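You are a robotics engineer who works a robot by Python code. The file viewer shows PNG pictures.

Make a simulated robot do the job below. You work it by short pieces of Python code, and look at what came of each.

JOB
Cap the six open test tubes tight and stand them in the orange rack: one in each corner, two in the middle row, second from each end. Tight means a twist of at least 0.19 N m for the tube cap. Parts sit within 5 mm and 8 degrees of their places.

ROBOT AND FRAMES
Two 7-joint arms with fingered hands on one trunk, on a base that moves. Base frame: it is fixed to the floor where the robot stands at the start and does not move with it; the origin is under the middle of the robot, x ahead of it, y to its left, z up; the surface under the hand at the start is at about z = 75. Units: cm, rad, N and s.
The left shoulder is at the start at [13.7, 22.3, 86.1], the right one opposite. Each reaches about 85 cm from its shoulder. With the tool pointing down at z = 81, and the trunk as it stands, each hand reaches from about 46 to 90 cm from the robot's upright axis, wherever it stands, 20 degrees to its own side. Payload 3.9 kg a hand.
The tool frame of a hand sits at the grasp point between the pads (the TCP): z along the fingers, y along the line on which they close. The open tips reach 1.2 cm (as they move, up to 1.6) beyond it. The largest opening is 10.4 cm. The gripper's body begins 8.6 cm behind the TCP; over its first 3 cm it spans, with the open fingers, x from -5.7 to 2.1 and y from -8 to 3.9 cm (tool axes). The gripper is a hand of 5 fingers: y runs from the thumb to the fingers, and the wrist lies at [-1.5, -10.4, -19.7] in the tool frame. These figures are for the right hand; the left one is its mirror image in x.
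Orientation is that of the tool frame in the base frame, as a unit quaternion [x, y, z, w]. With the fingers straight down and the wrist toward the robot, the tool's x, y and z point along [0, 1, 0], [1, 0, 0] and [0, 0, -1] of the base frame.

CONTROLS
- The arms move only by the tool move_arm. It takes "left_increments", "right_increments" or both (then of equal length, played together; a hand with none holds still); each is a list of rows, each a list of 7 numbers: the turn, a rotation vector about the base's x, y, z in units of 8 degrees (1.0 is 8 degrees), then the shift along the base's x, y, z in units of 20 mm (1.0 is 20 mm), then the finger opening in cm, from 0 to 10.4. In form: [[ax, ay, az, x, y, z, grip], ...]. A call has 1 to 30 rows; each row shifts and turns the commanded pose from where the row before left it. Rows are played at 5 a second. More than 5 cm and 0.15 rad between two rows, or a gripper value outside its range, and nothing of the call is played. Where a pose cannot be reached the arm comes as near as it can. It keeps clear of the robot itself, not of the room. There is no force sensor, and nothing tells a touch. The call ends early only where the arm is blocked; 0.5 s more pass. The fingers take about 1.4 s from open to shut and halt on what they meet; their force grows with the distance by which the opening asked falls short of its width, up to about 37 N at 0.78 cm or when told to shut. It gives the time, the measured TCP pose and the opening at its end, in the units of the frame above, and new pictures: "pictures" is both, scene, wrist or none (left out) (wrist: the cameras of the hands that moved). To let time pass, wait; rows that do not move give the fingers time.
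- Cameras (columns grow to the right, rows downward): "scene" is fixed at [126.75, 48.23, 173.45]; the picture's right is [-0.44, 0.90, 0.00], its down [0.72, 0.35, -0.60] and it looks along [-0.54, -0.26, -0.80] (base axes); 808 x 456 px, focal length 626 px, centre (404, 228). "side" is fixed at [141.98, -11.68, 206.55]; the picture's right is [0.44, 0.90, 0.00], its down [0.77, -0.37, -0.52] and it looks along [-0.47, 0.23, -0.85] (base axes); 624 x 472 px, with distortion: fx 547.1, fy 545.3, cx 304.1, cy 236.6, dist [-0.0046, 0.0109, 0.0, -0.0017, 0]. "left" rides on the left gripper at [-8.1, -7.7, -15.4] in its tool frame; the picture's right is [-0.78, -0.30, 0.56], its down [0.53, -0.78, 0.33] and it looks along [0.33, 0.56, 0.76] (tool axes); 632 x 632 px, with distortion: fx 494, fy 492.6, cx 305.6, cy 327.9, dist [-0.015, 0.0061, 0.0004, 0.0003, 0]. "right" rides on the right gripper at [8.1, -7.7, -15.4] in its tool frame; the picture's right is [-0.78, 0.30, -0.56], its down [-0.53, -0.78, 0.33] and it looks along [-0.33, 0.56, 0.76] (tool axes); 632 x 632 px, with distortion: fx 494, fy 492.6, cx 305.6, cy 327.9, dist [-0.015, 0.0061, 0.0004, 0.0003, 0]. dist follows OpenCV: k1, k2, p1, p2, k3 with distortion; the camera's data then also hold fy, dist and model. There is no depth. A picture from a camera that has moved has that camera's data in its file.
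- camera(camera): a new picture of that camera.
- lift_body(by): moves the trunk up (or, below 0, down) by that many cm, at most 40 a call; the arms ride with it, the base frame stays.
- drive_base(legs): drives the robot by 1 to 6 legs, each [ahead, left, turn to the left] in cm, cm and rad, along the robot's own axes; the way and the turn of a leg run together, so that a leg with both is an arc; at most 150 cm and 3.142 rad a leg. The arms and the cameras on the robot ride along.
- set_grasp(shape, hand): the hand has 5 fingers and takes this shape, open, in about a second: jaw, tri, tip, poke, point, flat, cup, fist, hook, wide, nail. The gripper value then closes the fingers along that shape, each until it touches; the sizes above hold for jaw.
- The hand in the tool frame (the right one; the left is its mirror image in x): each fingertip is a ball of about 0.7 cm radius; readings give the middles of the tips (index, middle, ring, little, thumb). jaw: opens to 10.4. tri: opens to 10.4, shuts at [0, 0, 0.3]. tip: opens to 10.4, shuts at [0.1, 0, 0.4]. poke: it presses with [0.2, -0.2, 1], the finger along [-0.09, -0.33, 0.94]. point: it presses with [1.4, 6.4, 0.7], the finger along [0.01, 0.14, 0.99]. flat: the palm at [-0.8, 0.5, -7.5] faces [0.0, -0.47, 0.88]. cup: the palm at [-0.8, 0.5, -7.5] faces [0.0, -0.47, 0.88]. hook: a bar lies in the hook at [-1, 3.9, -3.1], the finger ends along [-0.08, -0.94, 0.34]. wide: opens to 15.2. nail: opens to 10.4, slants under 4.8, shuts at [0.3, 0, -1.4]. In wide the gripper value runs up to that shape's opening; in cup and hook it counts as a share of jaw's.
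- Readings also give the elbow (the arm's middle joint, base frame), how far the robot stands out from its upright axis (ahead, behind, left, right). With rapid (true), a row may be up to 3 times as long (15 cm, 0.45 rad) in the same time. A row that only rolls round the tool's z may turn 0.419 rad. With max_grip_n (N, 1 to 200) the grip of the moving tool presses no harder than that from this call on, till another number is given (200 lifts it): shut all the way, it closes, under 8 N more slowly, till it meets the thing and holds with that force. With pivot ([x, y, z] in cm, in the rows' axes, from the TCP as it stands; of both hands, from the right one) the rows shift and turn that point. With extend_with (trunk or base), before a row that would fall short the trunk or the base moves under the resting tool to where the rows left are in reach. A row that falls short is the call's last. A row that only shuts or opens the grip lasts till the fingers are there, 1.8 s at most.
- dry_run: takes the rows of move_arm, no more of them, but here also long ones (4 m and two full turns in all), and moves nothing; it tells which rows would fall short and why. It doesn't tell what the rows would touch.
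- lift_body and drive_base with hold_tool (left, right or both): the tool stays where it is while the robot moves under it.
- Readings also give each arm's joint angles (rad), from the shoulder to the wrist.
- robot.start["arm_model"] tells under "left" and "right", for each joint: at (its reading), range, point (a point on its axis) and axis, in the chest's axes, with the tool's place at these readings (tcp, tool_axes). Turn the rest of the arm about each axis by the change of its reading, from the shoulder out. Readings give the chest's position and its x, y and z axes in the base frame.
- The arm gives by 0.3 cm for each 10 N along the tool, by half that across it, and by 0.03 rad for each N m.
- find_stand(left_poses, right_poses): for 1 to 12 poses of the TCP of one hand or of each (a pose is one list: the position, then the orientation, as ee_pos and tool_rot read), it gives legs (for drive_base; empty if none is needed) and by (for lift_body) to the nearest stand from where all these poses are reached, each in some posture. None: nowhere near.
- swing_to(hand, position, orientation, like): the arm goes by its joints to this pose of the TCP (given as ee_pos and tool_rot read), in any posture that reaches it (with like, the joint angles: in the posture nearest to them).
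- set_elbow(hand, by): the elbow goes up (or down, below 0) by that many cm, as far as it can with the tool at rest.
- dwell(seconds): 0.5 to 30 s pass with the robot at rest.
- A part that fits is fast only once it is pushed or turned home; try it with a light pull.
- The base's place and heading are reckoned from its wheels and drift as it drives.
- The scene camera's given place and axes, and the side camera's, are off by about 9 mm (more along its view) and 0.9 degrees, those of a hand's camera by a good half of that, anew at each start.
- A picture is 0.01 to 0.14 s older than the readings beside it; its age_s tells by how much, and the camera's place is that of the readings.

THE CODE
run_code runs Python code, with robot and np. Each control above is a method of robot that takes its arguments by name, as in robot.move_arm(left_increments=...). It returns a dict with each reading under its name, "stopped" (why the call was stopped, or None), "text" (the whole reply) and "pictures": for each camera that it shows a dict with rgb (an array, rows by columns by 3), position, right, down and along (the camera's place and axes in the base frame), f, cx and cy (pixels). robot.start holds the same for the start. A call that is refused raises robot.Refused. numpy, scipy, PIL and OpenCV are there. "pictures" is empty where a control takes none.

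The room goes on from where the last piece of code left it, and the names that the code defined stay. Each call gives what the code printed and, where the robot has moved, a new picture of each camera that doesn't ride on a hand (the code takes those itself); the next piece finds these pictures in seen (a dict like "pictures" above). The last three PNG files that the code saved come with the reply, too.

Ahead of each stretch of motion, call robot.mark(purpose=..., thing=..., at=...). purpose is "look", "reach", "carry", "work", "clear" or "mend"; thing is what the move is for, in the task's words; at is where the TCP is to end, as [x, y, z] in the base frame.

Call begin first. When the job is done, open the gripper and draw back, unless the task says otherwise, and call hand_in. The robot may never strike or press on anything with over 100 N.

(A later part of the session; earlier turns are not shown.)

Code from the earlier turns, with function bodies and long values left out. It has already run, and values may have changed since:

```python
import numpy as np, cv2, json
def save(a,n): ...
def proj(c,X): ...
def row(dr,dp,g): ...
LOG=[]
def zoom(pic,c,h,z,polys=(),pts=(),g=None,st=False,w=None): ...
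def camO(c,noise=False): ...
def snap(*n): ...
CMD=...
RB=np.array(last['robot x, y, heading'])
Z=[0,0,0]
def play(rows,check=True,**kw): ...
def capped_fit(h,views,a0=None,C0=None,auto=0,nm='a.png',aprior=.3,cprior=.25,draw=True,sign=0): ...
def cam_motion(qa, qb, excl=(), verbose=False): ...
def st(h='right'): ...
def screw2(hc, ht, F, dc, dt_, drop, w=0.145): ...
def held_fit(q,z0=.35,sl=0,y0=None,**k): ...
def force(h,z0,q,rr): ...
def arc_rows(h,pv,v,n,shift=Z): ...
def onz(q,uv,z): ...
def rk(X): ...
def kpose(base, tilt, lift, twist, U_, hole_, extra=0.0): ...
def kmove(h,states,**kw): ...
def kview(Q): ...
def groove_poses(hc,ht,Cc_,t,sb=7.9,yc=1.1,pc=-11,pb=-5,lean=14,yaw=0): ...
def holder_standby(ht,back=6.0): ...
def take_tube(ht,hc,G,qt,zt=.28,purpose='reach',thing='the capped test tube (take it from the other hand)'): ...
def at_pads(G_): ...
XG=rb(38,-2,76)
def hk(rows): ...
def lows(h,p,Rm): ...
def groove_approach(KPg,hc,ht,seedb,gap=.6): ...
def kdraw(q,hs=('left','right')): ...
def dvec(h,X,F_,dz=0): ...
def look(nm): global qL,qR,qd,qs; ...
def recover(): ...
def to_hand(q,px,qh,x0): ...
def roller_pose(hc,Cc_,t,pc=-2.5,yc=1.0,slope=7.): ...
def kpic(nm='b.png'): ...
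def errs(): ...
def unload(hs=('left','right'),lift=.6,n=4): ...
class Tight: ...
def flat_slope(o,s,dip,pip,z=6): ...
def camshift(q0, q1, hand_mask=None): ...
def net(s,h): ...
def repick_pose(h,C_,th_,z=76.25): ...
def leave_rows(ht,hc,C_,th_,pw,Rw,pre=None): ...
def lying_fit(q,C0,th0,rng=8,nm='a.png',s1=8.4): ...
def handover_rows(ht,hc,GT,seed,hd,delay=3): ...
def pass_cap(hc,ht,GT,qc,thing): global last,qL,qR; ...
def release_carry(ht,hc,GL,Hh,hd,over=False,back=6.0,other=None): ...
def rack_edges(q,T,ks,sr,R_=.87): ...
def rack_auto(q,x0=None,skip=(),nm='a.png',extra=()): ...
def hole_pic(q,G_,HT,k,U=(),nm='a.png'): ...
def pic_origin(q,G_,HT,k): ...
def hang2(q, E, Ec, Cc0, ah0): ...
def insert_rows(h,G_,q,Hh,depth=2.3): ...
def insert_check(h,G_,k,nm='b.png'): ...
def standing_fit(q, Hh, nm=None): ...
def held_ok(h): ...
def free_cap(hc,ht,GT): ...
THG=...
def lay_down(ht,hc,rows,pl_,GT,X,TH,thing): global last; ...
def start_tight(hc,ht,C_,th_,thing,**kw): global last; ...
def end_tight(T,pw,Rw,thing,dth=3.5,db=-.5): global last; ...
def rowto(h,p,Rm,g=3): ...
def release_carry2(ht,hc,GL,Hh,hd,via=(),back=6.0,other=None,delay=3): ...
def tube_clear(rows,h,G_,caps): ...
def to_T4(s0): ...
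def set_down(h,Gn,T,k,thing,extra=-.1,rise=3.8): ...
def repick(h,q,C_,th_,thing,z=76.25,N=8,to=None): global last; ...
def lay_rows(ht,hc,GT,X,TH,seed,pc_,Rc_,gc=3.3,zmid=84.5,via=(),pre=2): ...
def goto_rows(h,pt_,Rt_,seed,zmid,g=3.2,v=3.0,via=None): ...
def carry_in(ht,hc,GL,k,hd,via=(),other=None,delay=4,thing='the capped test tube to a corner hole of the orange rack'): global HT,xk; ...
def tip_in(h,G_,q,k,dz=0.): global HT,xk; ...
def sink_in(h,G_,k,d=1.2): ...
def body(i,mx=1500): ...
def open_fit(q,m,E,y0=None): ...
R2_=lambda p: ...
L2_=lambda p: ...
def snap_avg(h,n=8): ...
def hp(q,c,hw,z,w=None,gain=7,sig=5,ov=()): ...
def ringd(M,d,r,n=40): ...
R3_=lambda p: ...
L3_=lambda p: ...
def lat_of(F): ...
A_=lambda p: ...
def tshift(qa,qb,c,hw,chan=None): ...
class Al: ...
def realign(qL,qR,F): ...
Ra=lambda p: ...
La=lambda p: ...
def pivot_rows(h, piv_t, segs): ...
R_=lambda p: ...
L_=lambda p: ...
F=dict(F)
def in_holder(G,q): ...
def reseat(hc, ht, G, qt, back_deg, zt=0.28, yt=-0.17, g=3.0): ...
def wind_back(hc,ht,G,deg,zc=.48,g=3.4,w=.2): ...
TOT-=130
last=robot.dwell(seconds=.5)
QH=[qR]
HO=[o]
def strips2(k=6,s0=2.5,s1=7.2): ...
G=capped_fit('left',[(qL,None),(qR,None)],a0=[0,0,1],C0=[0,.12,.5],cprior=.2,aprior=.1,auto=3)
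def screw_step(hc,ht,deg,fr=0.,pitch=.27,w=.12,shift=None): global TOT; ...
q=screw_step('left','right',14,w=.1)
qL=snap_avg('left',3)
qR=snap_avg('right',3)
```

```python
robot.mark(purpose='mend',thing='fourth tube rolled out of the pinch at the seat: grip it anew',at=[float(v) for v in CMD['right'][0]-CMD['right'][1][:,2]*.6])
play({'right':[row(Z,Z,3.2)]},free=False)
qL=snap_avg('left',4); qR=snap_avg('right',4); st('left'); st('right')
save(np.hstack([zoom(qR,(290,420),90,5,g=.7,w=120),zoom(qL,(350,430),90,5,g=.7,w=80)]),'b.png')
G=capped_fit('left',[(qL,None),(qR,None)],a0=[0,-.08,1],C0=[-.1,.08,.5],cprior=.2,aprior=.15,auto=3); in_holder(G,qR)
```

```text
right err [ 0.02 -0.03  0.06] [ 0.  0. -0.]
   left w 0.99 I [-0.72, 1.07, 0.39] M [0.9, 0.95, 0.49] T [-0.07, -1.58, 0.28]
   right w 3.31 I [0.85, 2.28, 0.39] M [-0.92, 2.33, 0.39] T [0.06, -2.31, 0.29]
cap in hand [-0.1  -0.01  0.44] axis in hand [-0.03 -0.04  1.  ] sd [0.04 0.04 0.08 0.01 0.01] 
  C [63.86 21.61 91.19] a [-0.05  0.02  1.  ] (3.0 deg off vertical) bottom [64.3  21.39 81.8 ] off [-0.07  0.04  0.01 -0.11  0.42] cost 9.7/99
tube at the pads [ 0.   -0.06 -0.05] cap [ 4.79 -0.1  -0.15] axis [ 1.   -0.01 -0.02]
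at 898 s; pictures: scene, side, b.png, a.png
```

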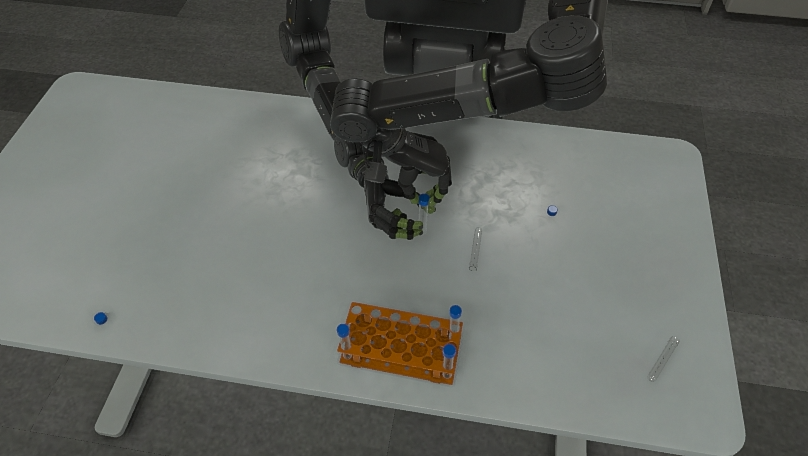

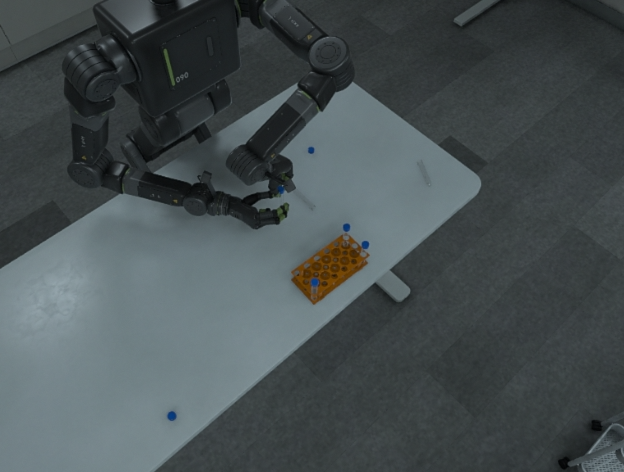

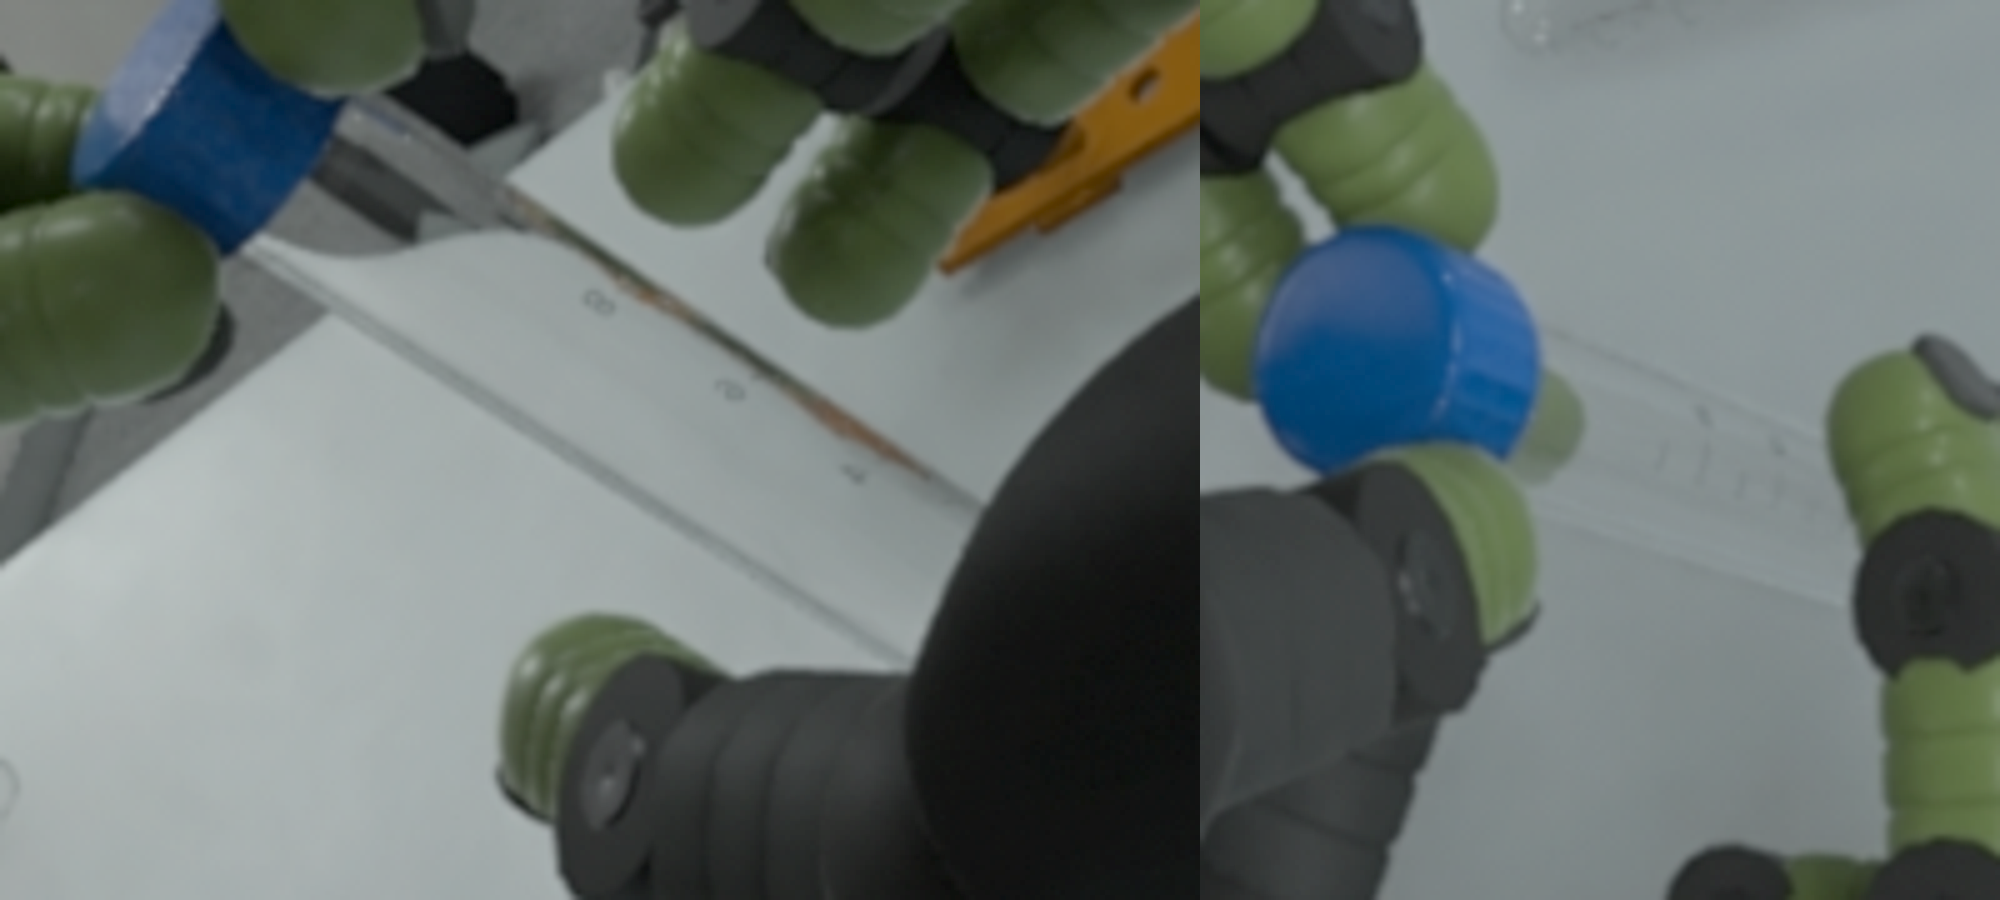

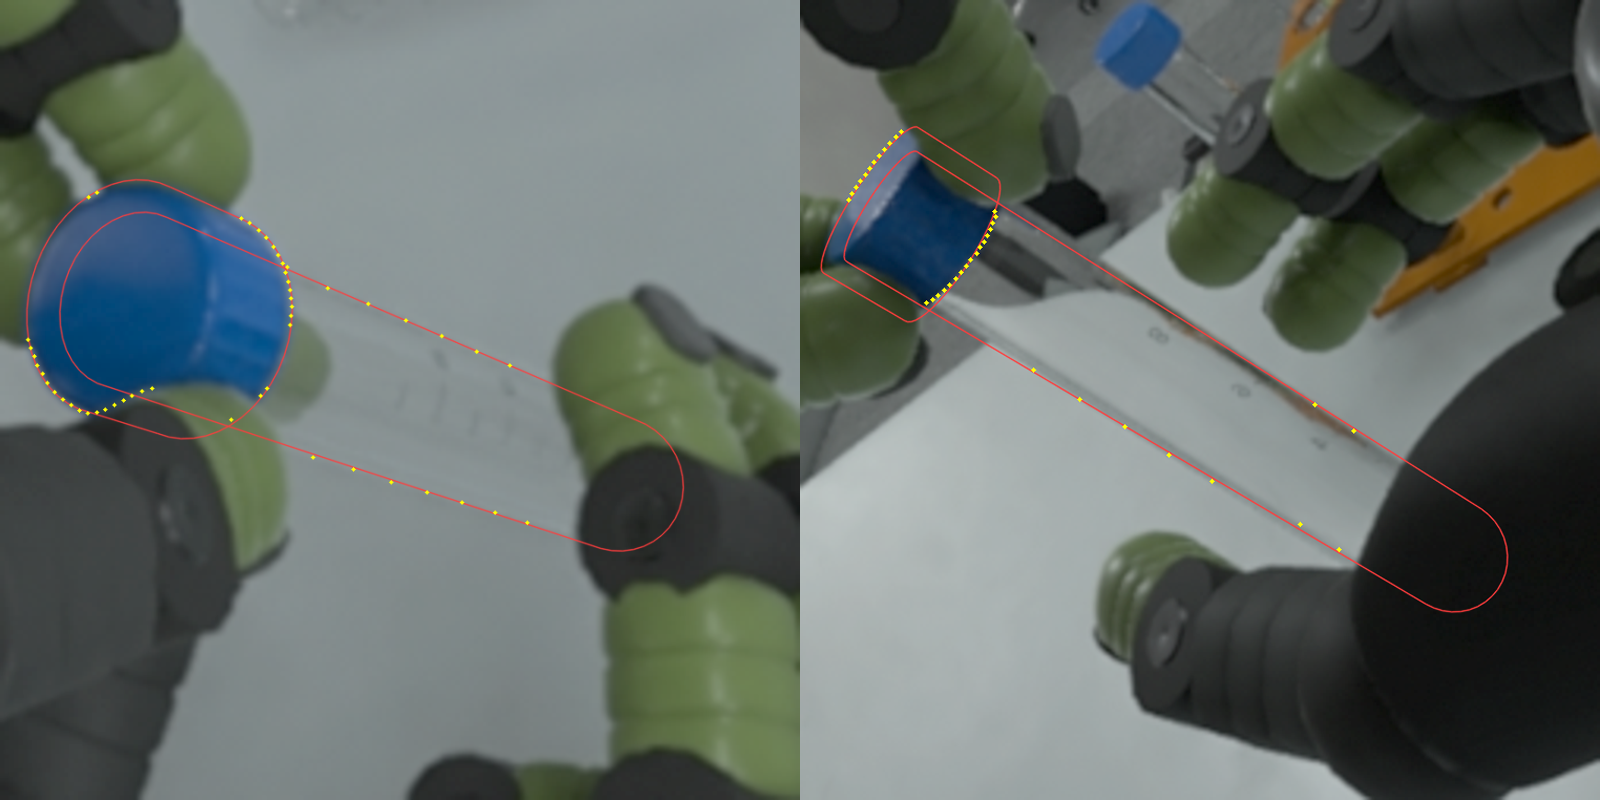

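```python
import linecache
print(Tight.__mro__, XG, np.degrees(THG-RB[2]))
```

```text
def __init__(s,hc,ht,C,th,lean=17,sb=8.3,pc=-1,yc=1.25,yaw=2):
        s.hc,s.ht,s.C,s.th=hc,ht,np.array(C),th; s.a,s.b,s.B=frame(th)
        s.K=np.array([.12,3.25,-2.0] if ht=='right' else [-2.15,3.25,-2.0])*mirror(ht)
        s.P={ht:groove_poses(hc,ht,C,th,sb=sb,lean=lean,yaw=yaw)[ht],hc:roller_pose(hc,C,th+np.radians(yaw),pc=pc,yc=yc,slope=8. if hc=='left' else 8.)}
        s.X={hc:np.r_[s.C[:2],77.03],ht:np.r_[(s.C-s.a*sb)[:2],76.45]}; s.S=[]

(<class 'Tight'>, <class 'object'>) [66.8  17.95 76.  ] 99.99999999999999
at 898 s; pictures: none, as the robot has not moved
```

```python
G,qL,qR=reseat('left','right',G,qR,70,zt=.4,yt=-.2,g=3.1); print(last['left_joint angles'])
```

```text
tube at the pads [ 0.   -0.06 -0.05] cap [ 4.79 -0.1  -0.15] axis [ 1.   -0.01 -0.02]
holder moves [-0.01  0.14 -0.45] [ 1.11 -0.54  0.07]
   left err [-0.02  0.15  0.42] [ 0.    0.01 -0.  ]
   right err [-0.   -0.02  0.  ] [-0.  0. -0.]
cap in hand [-0.11 -0.01  0.44] axis in hand [-0.02 -0.05  1.  ] sd [0.03 0.03 0.05 0.01 0.01] 
  C [63.91 21.65 91.23] a [-0.06  0.03  1.  ] (3.7 deg off vertical) bottom [64.44 21.35 81.85] off [-0.01  0.16  0.01 -0.08 -0.28] cost 13.4/83
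tube at the pads [ 0.   -0.15  0.27] cap [ 4.88 -0.19  0.29] axis [ 1.   -0.01  0.  ]
[1.504, 0.216, -1.763, 1.396, 2.129, -1.606, -2.089]
at 901 s; pictures: scene, side, a.png
```

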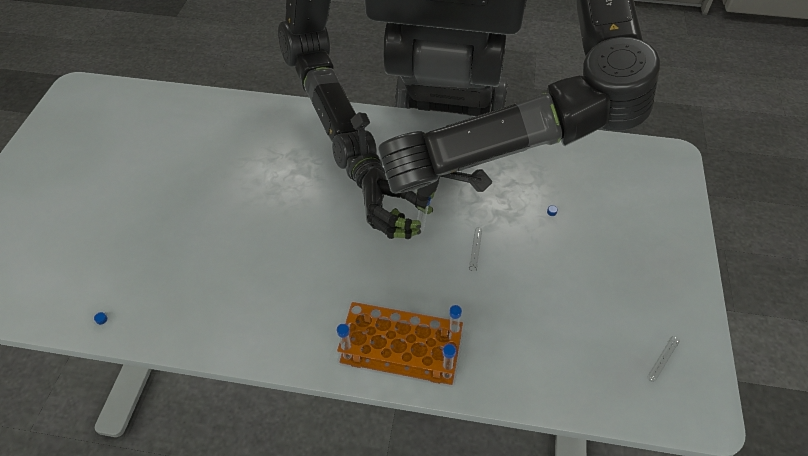

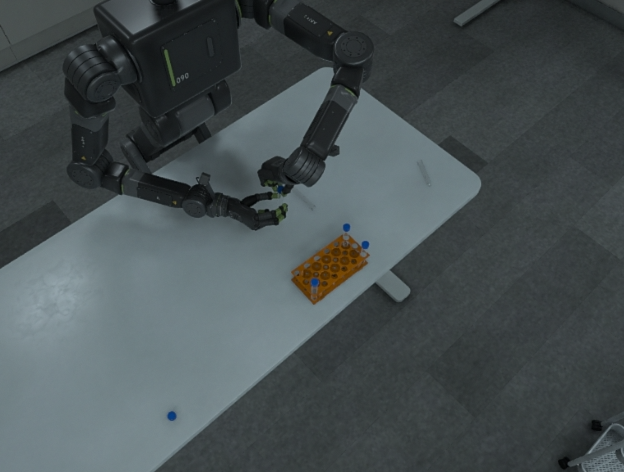

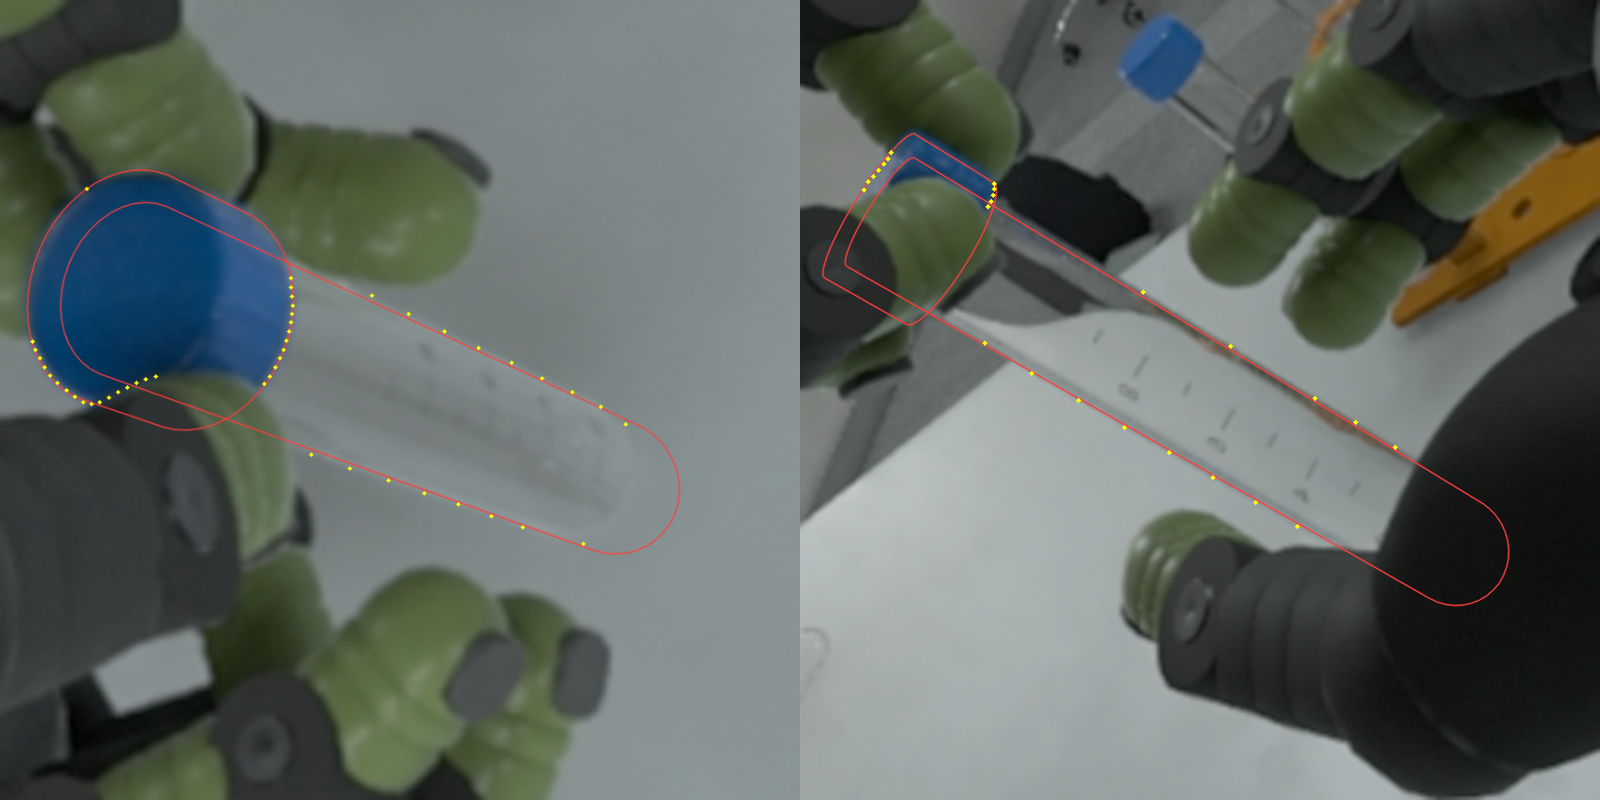

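```python
cb=proj(camO(qL),G['B'])[0]; print(cb); save(hp(qL,cb-[15,5],45,10,w=60,gain=6),'b.png')
```

```text
[414.18 455.16]
at 901 s; pictures: b.png
```

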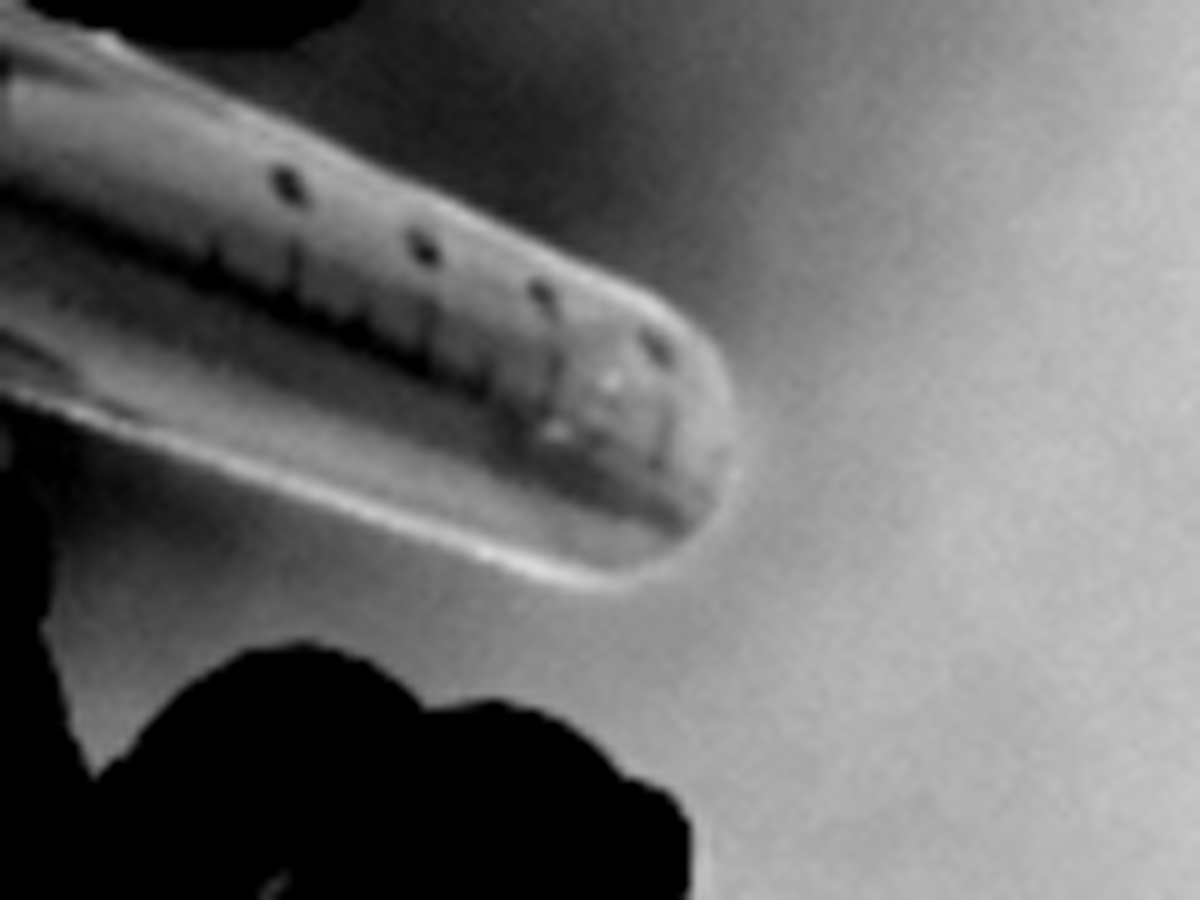

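```python
E=[np.array([339,405])+np.array(p)/10 for p in[(130,42),(380,163),(640,283),(715,345),(748,430),(728,520),(670,578),(600,595),(400,540),(150,452)]]
G=capped_fit('left',[(qL,E),(qR,None)],a0=[-.06,-.08,1],C0=G['Cc'],cprior=.1,aprior=.06,auto=1); in_holder(G,qR)
```

```text
cap in hand [-0.13 -0.04  0.39] axis in hand [ 0.02 -0.01  1.  ] sd [0.03 0.04 0.06 0.   0.  ] 
  C [63.93 21.68 91.28] a [-0.02  0.08  1.  ] (4.6 deg off vertical) bottom [64.13 20.94 81.91] off [-0.04  0.17  0.03 -0.15 -0.01] cost 26.3/95
tube at the pads [ 0.   -0.26  0.06] cap [ 4.91 -0.15  0.31] axis [1.   0.02 0.05]
at 901 s; pictures: a.png
```

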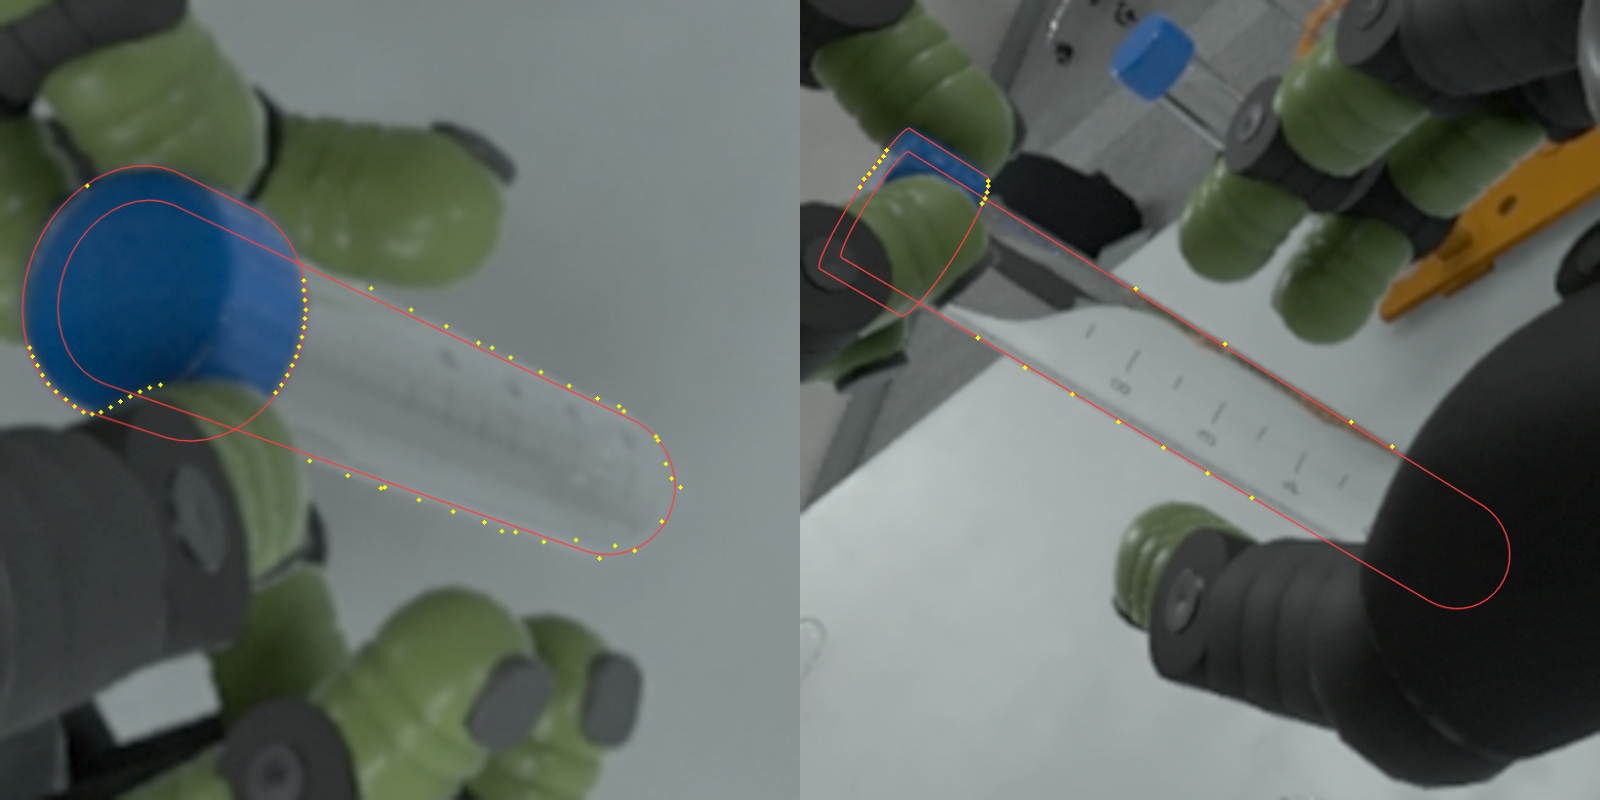

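```python
Rr=CMD['right'][1]
play({'right':[row(Z,Rr@np.array([0,-.06,-.26]),2.4)]},free=False)
play({'right':[row(Z,Z,0)]},free=False,max_grip_n=8); last=robot.dwell(seconds=.6); st('left'); st('right')
qL=snap_avg('left',3); qR=snap_avg('right',3); o=held_fit(qR,z0=.15); print(o['z'],o['sl'],o['y0'])
G=capped_fit('left',[(qL,None),(qR,None)],a0=G['ah'],C0=G['Cc'],cprior=.08,aprior=.02,auto=2); m,c,a=in_holder(G,qR)
```

```text
right err [ 0.17 -0.06  0.22] [-0.  0. -0.]
   right err [ 0.15 -0.04  0.2 ] [-0.  0. -0.]
   left w 0.99 I [-0.72, 1.07, 0.39] M [0.9, 0.95, 0.35] T [-0.07, -1.58, 0.28]
   right w 1.81 I [0.85, 1.41, 0.29] M [-0.8, 1.45, 0.28] T [-0.02, -1.24, 0.14]
0.3166983766764079 0.09093259945636986 0.09499999999999997
cap in hand [-0.13 -0.02  0.38] axis in hand [ 0.02 -0.02  1.  ] sd [0.03 0.03 0.06 0.   0.  ] 
  C [63.94 21.66 91.3 ] a [-0.04  0.08  1.  ] (5.0 deg off vertical) bottom [64.3  20.93 81.93] off [-0.22  0.09 -0.07 -0.01  0.59] cost 10.7/73
tube at the pads [0.   0.01 0.32] cap [4.86 0.05 0.56] axis [1.   0.01 0.05]
at 903 s; pictures: scene, side, a.png
```

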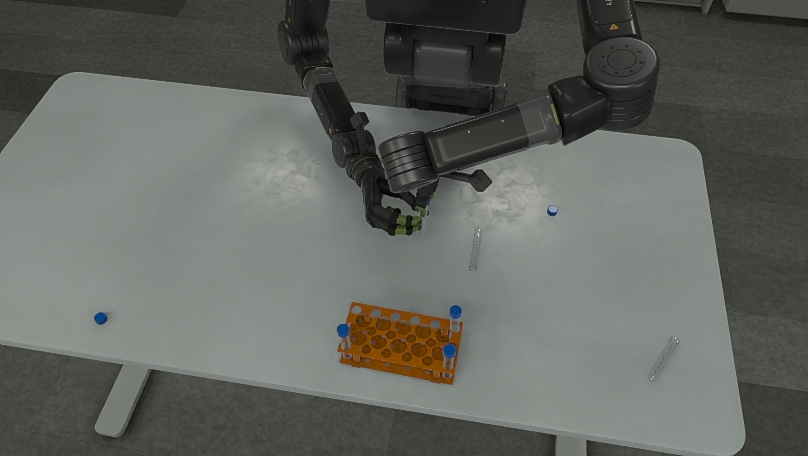

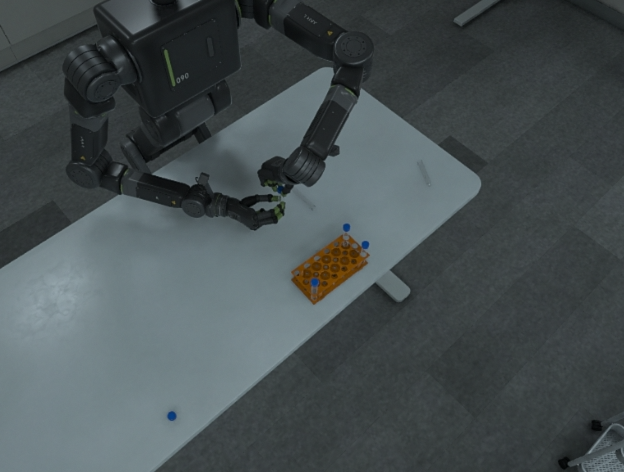

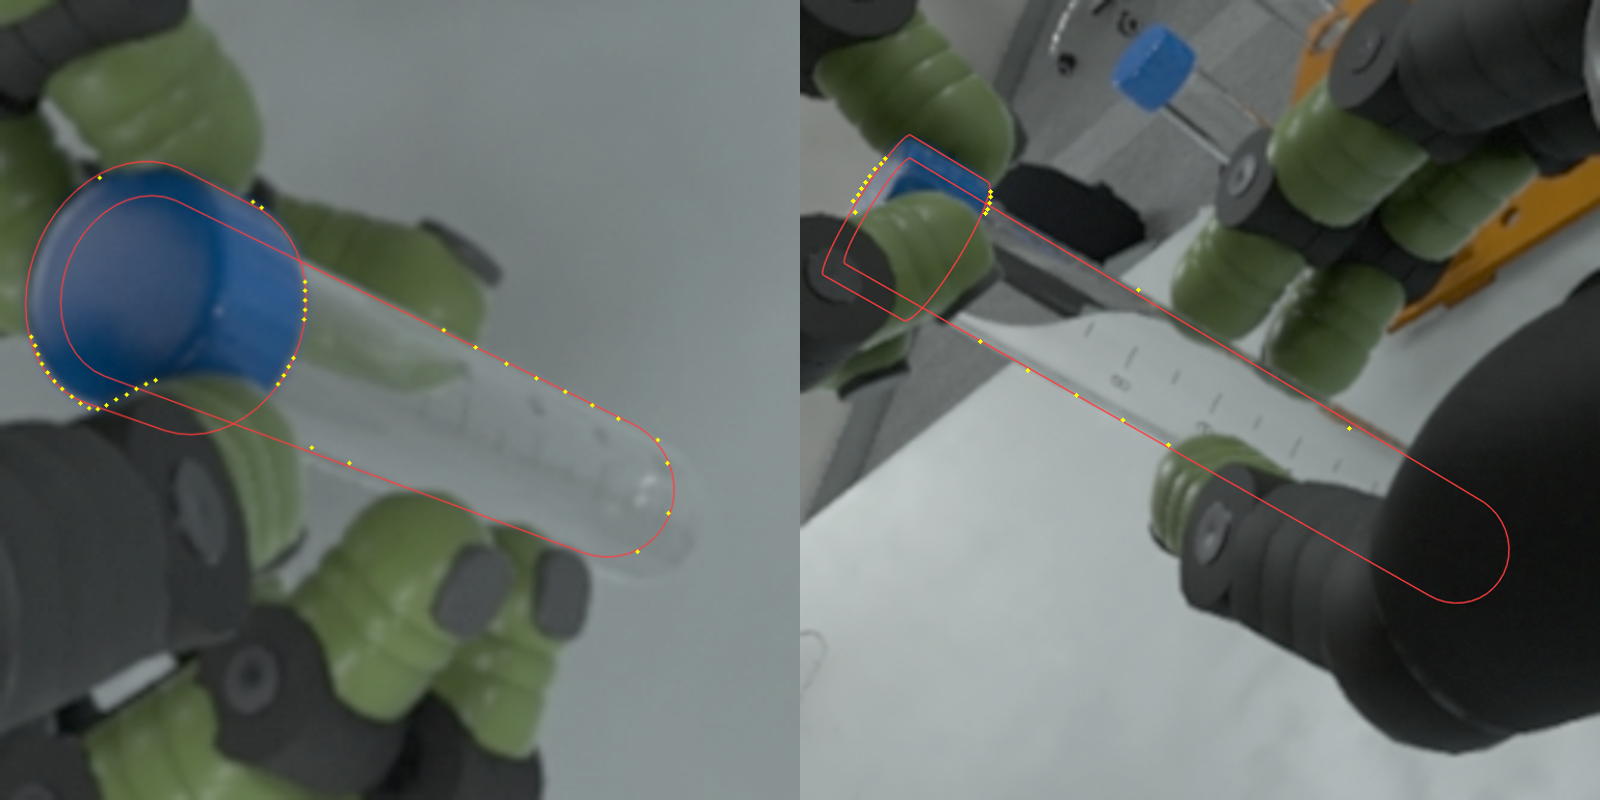

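```python
cb=proj(camO(qL),G['B'])[0]; print(cb); save(hp(qL,(400,450),45,10,w=60,gain=5),'b.png'); save(zoom(qR,(300,420),70,8,g=.7,w=100),'c.png')
print(last['text'][:1500])
```

```text
[405.91 453.28]
time: 902.9
left_ee_pos: [63.98, 21.55, 91.69]
left_tool_rot: [0.773, -0.633, 0.024, 0.02]
left_grip_width: 0.99
left_shape: tri
left_fingertips: [[-0.72, 1.07, 0.39], [0.9, 0.95, 0.35], [2.48, -0.49, -6.56], [3.67, -0.54, -7.19], [-0.07, -1.58, 0.28]]
left_joint angles: [1.504, 0.216, -1.763, 1.396, 2.128, -1.606, -2.093]
left_elbow: [54.84, 45.42, 118.1]
right_ee_pos: [64.36, 20.81, 86.53]
right_tool_rot: [0.505, 0.508, 0.515, -0.471]
right_grip_width: 1.81
right_shape: tri
right_fingertips: [[0.85, 1.41, 0.29], [-0.8, 1.45, 0.28], [-2.55, -0.51, -6.52], [-3.74, -0.51, -6.95], [-0.02, -1.24, 0.14]]
right_joint angles: [-0.229, 0.304, -0.545, 1.831, -0.108, 0.12, 1.747]
right_elbow: [33.26, -21.0, 90.16]
trunk travel left (down, up): [-32.7, 6.4]
robot x, y, heading: [29.54, 10.19, 0.26]
stands out: [52.7, 35.1, 34.4, 38.2]
chest position: [27.18, 9.75, 121.23]
chest axes: [[0.9651, 0.2614, -0.0169], [-0.2614, 0.9652, 0.0004], [0.0164, 0.0041, 0.9999]]
at 903 s; pictures: b.png, c.png
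```

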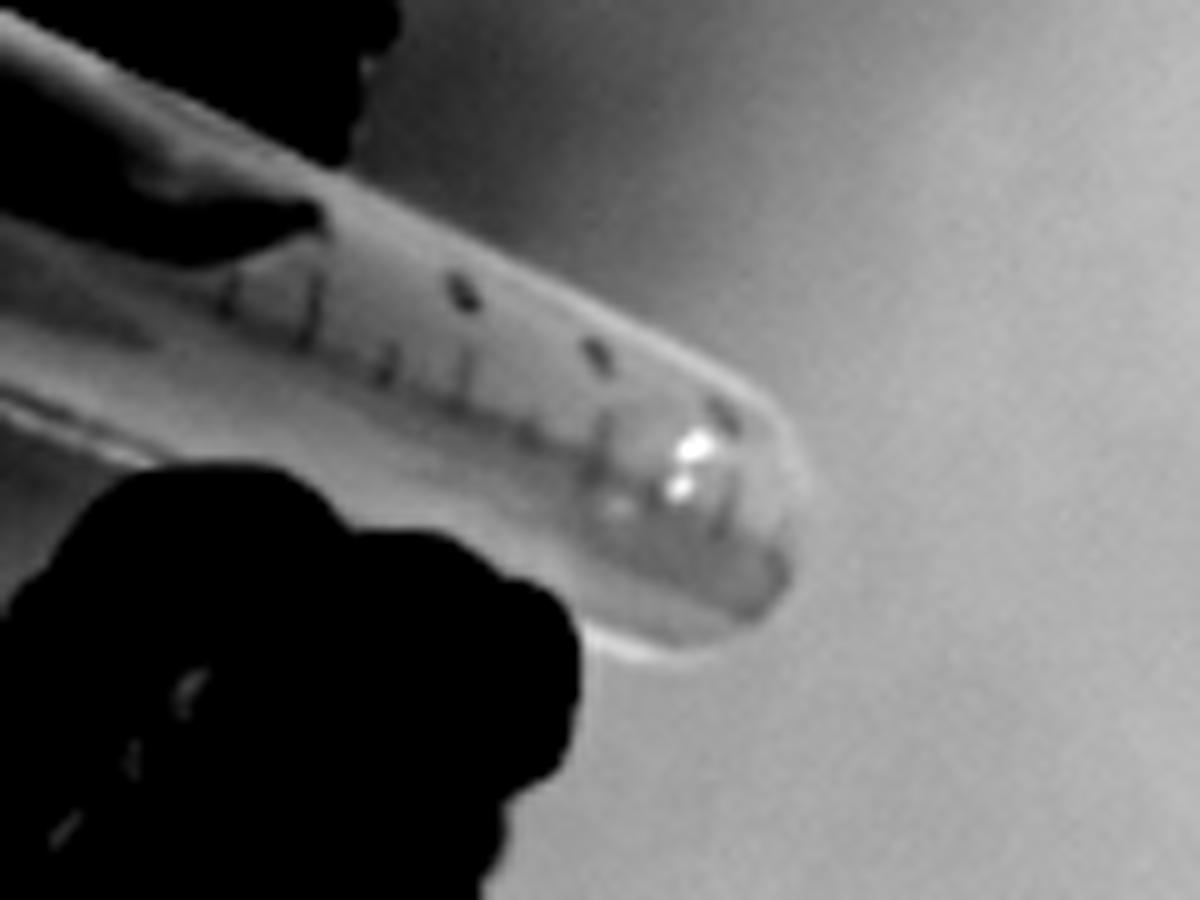

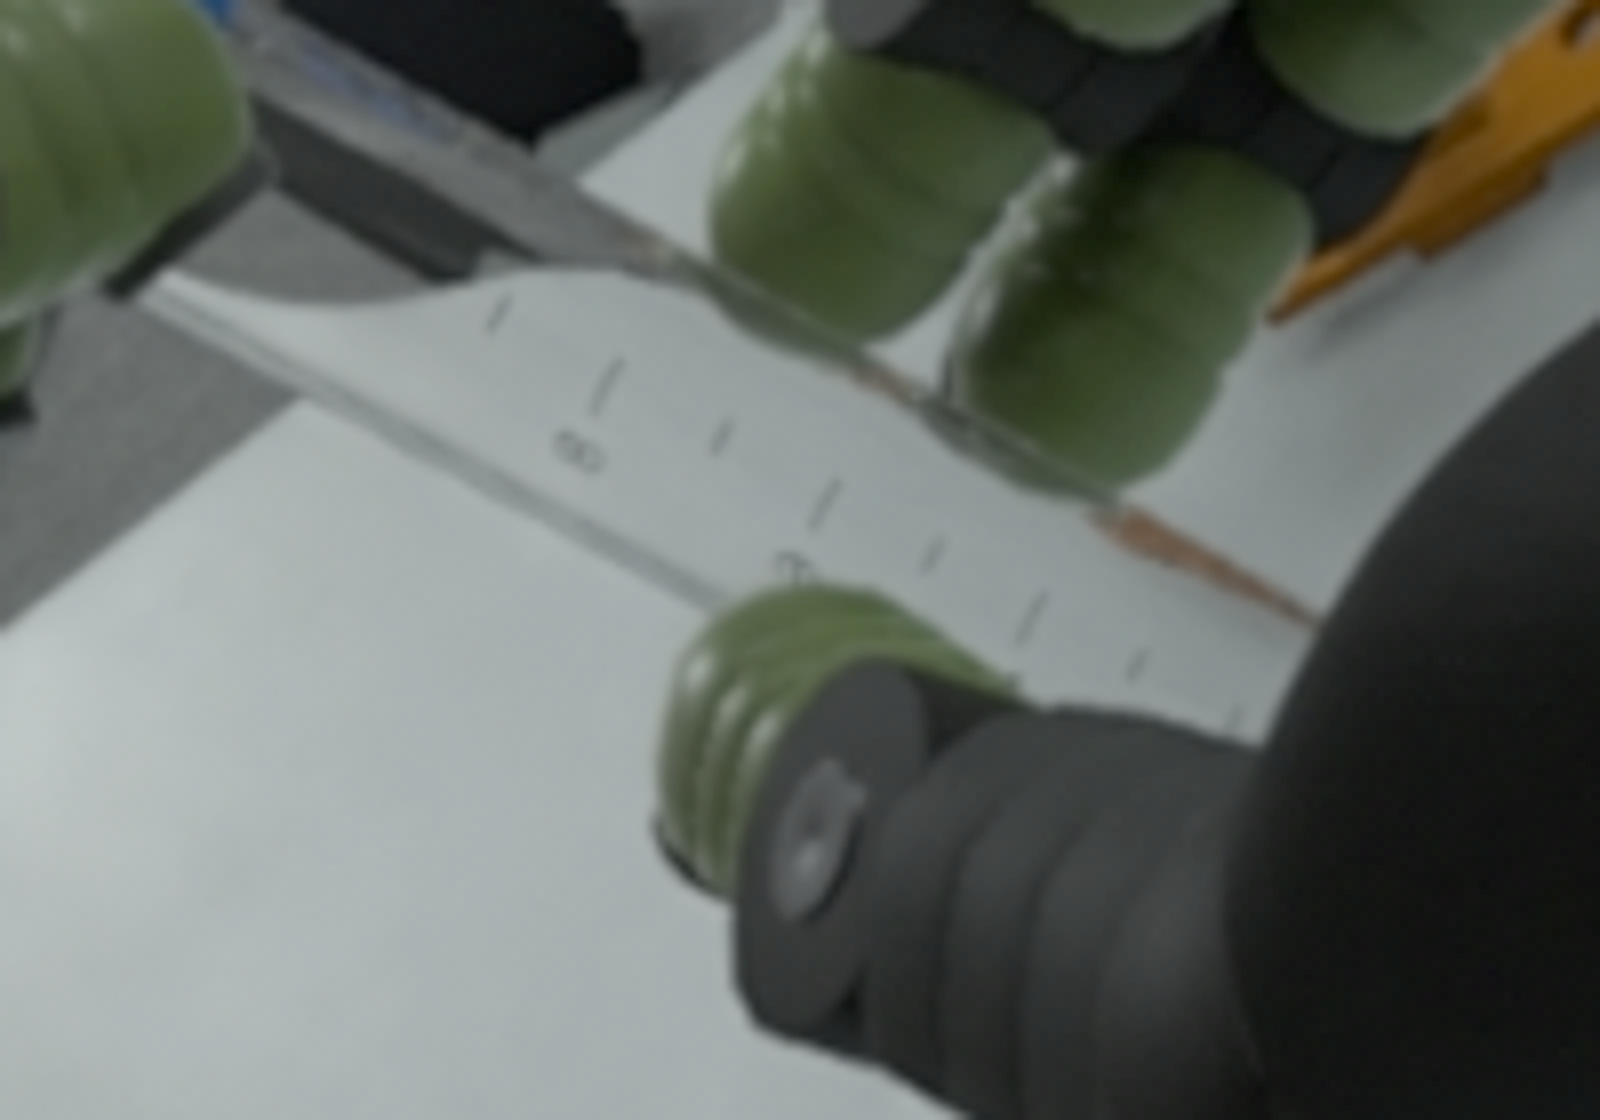

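```python
E=[np.array([340,405])+np.array(p)/10 for p in[(20,8),(350,172),(560,282),(730,370),(795,430),(820,510),(790,605),(730,650),(660,665),(590,648),(60,432),(140,467)]]
ER=[np.array([200,350])+np.array(p)/8 for p in[(310,408),(500,505),(700,612),(590,190),(880,362),(1150,515),(1310,607)]]
G=capped_fit('left',[(qL,E),(qR,ER)],a0=[-.02,-.05,1],C0=G['Cc'],cprior=.1,aprior=.06,auto=0); m,c,a=in_holder(G,qR)
```

```text
cap in hand [-0.15 -0.03  0.34] axis in hand [-0.   -0.07  1.  ] sd [0.04 0.04 0.07 0.   0.  ] 
  C [63.95 21.68 91.33] a [-0.08  0.04  1.  ] (5.2 deg off vertical) bottom [64.7  21.28 81.96] off [-0.12  0.2  -0.05  0.07  0.06] cost 11.8/72
tube at the pads [0.   0.11 0.4 ] cap [ 4.87 -0.05  0.46] axis [ 1.   -0.03  0.01]
at 903 s; pictures: a.png
```

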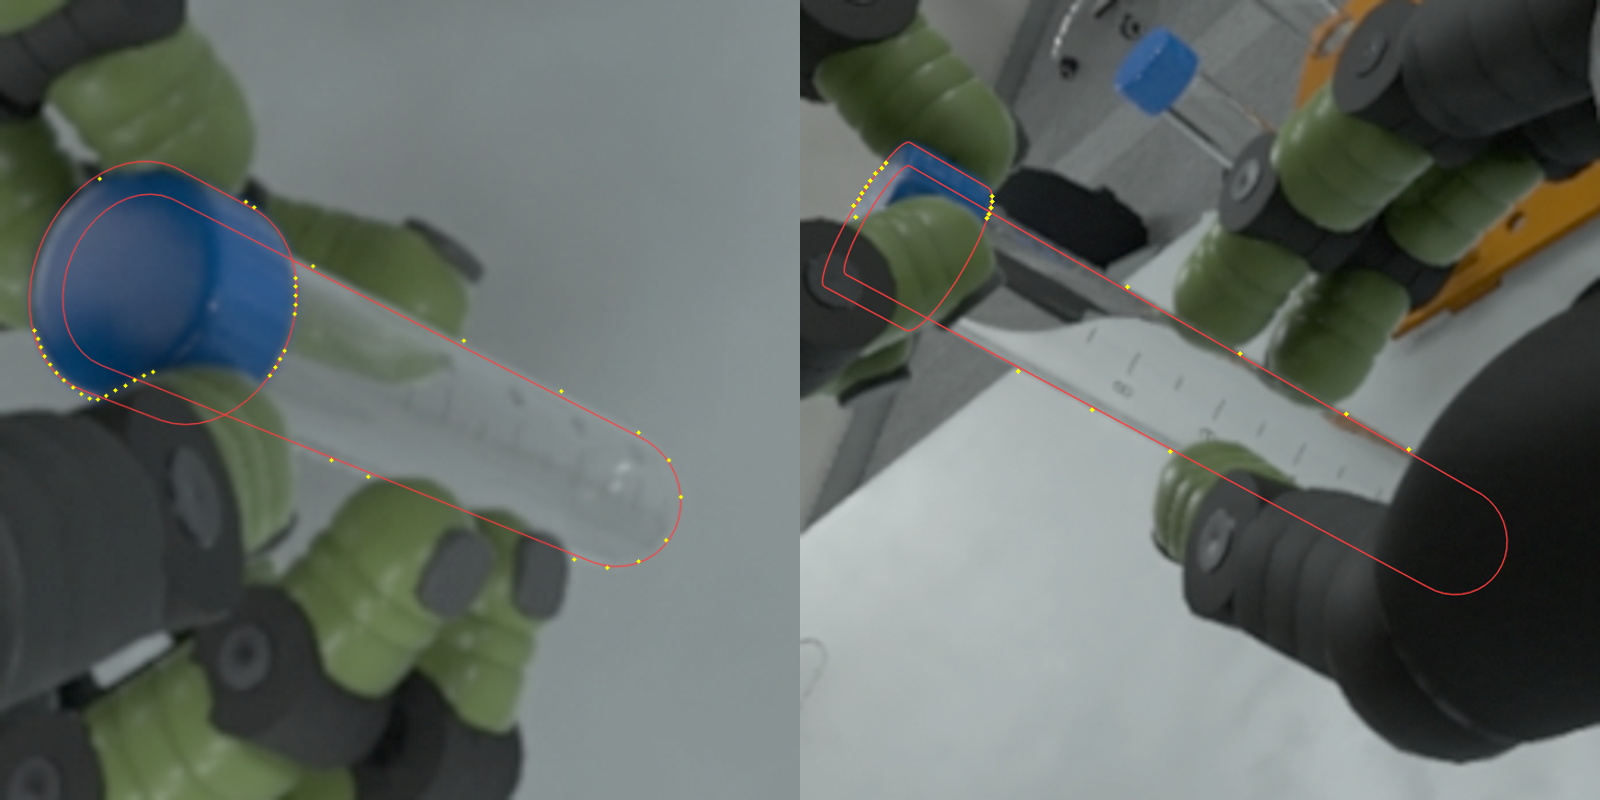

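```python
play({'right':[row(Z,Z,0)]*2},free=False,max_grip_n=9); last=robot.dwell(seconds=.5); st('left'); st('right')
qR=snap('right'); o=held_fit(qR,z0=.3); print(o['z'],o['sl'],o['y0'])
```

```text
right err [ 0.16 -0.05  0.21] [ 0. -0. -0.]
   left w 0.99 I [-0.72, 1.07, 0.39] M [0.9, 0.95, 0.35] T [-0.07, -1.58, 0.28]
   right w 1.66 I [0.94, 1.34, 0.25] M [-0.92, 1.44, 0.27] T [-0.02, -1.24, 0.14]
0.3556737859843969 0.07497018397135854 0.07500000000000007
at 904 s; pictures: scene, side
```

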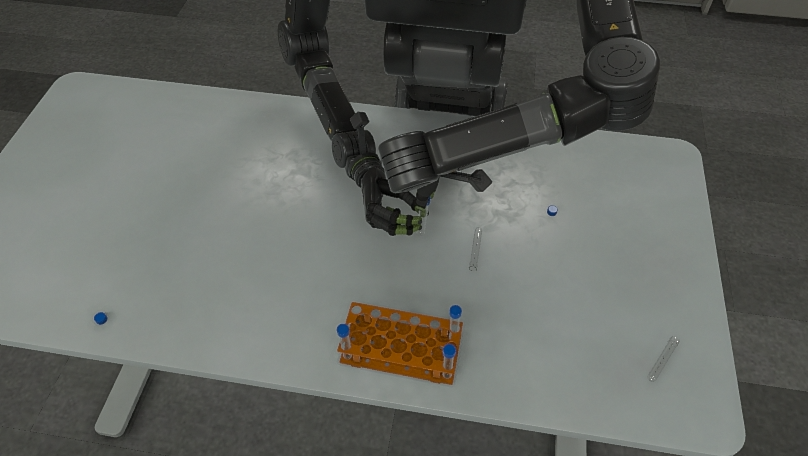

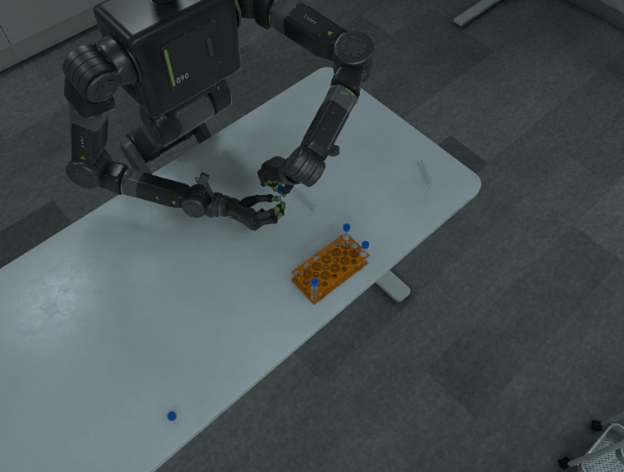

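```python
print(type(LOG),len(LOG),type(LOG[-1]))
prev=None
for e in LOG:
    r=e if isinstance(e,dict) else next((x for x in e if isinstance(x,dict) and 'time' in x),None)
    if r is None or 'right_fingertips' not in r: continue
    for h in('left','right'):
        t=np.array(r[h+'_fingertips']); g=(t[0,1]+t[1,1])/2-t[4,1]; w=r[h+'_grip_width']
        if r[h+'_shape']=='tri' and g-w<1.15 and g>2.2: print(r['time'],h,w,round(g,2),t[[0,1,4],2])
```

```text
<class 'list'> 417 <class 'dict'>
32.0 left 2.31 3.02 [0.31 0.33 0.2 ]
146.3 right 3.03 3.7 [0.29 0.35 0.19]
173.1 right 3.33 4.1 [0.27 0.25 0.17]
288.4 left 2.9 4.04 [0.32 0.32 0.32]
331.0 right 2.87 3.96 [0.43 0.22 0.34]
335.5 right 2.47 3.54 [0.29 0.4  0.28]
459.7 left 2.73 3.86 [0.39 0.34 0.31]
520.8 left 1.79 2.64 [0.35 0.35 0.17]
522.6 left 1.46 2.6 [0.32 0.38 0.17]
526.0 left 1.48 2.6 [0.44 0.29 0.28]
554.2 right 3.11 4.2 [0.29 0.31 0.26]
609.7 right 2.96 3.73 [0.46 0.36 0.24]
669.5 right 3.11 4.25 [0.43 0.45 0.34]
756.1 left 1.34 2.47 [0.38 0.24 0.22]
800.2 right 1.4 2.54 [0.42 0.44 0.22]
887.0 left 2.66 3.61 [0.34 0.29 0.22]
901.3 right 2.69 3.68 [0.29 0.3  0.14]
902.3 right 1.98 2.64 [0.29 0.29 0.11]
903.6 right 1.66 2.63 [0.25 0.27 0.14]
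at 904 s; pictures: none, as the robot has not moved
```

```python
GT=dict(a=G['a'],ah=-a,Cc=c); GT=free_cap('left','right',GT); held_ok('right')
print(last['left_joint angles'],np.degrees(np.arctan2(CMD['left'][1][1,1],CMD['left'][1][0,1])-RB[2]))
```

```text
left err [-0.02  0.12  0.41] [ 0.  0. -0.]
   left err [-0.1   0.04  0.38] [ 0.  0. -0.]
   right w 1.61 I [0.82, 1.4, 0.31] M [-0.92, 1.44, 0.27] T [0.12, -0.97, 0.15]
cap in hand [4.92 0.21 0.44] axis in hand [-1.   -0.03 -0.01] sd [0.03 0.06 0.11 0.   0.  ] 
  C [64.32 21.43 91.5 ] a [-0.02  0.03  1.  ] (2.0 deg off vertical) bottom [64.46 21.14 82.11] off [ 0.11 -0.22  0.06  0.12  0.06] cost 12.2/160
[0.   0.04 0.41]
pad gap 2.39
[1.576, 0.241, -1.742, 1.45, 2.187, -1.634, -2.053] -183.16658118097072
at 907 s; pictures: scene, side, a.png
```

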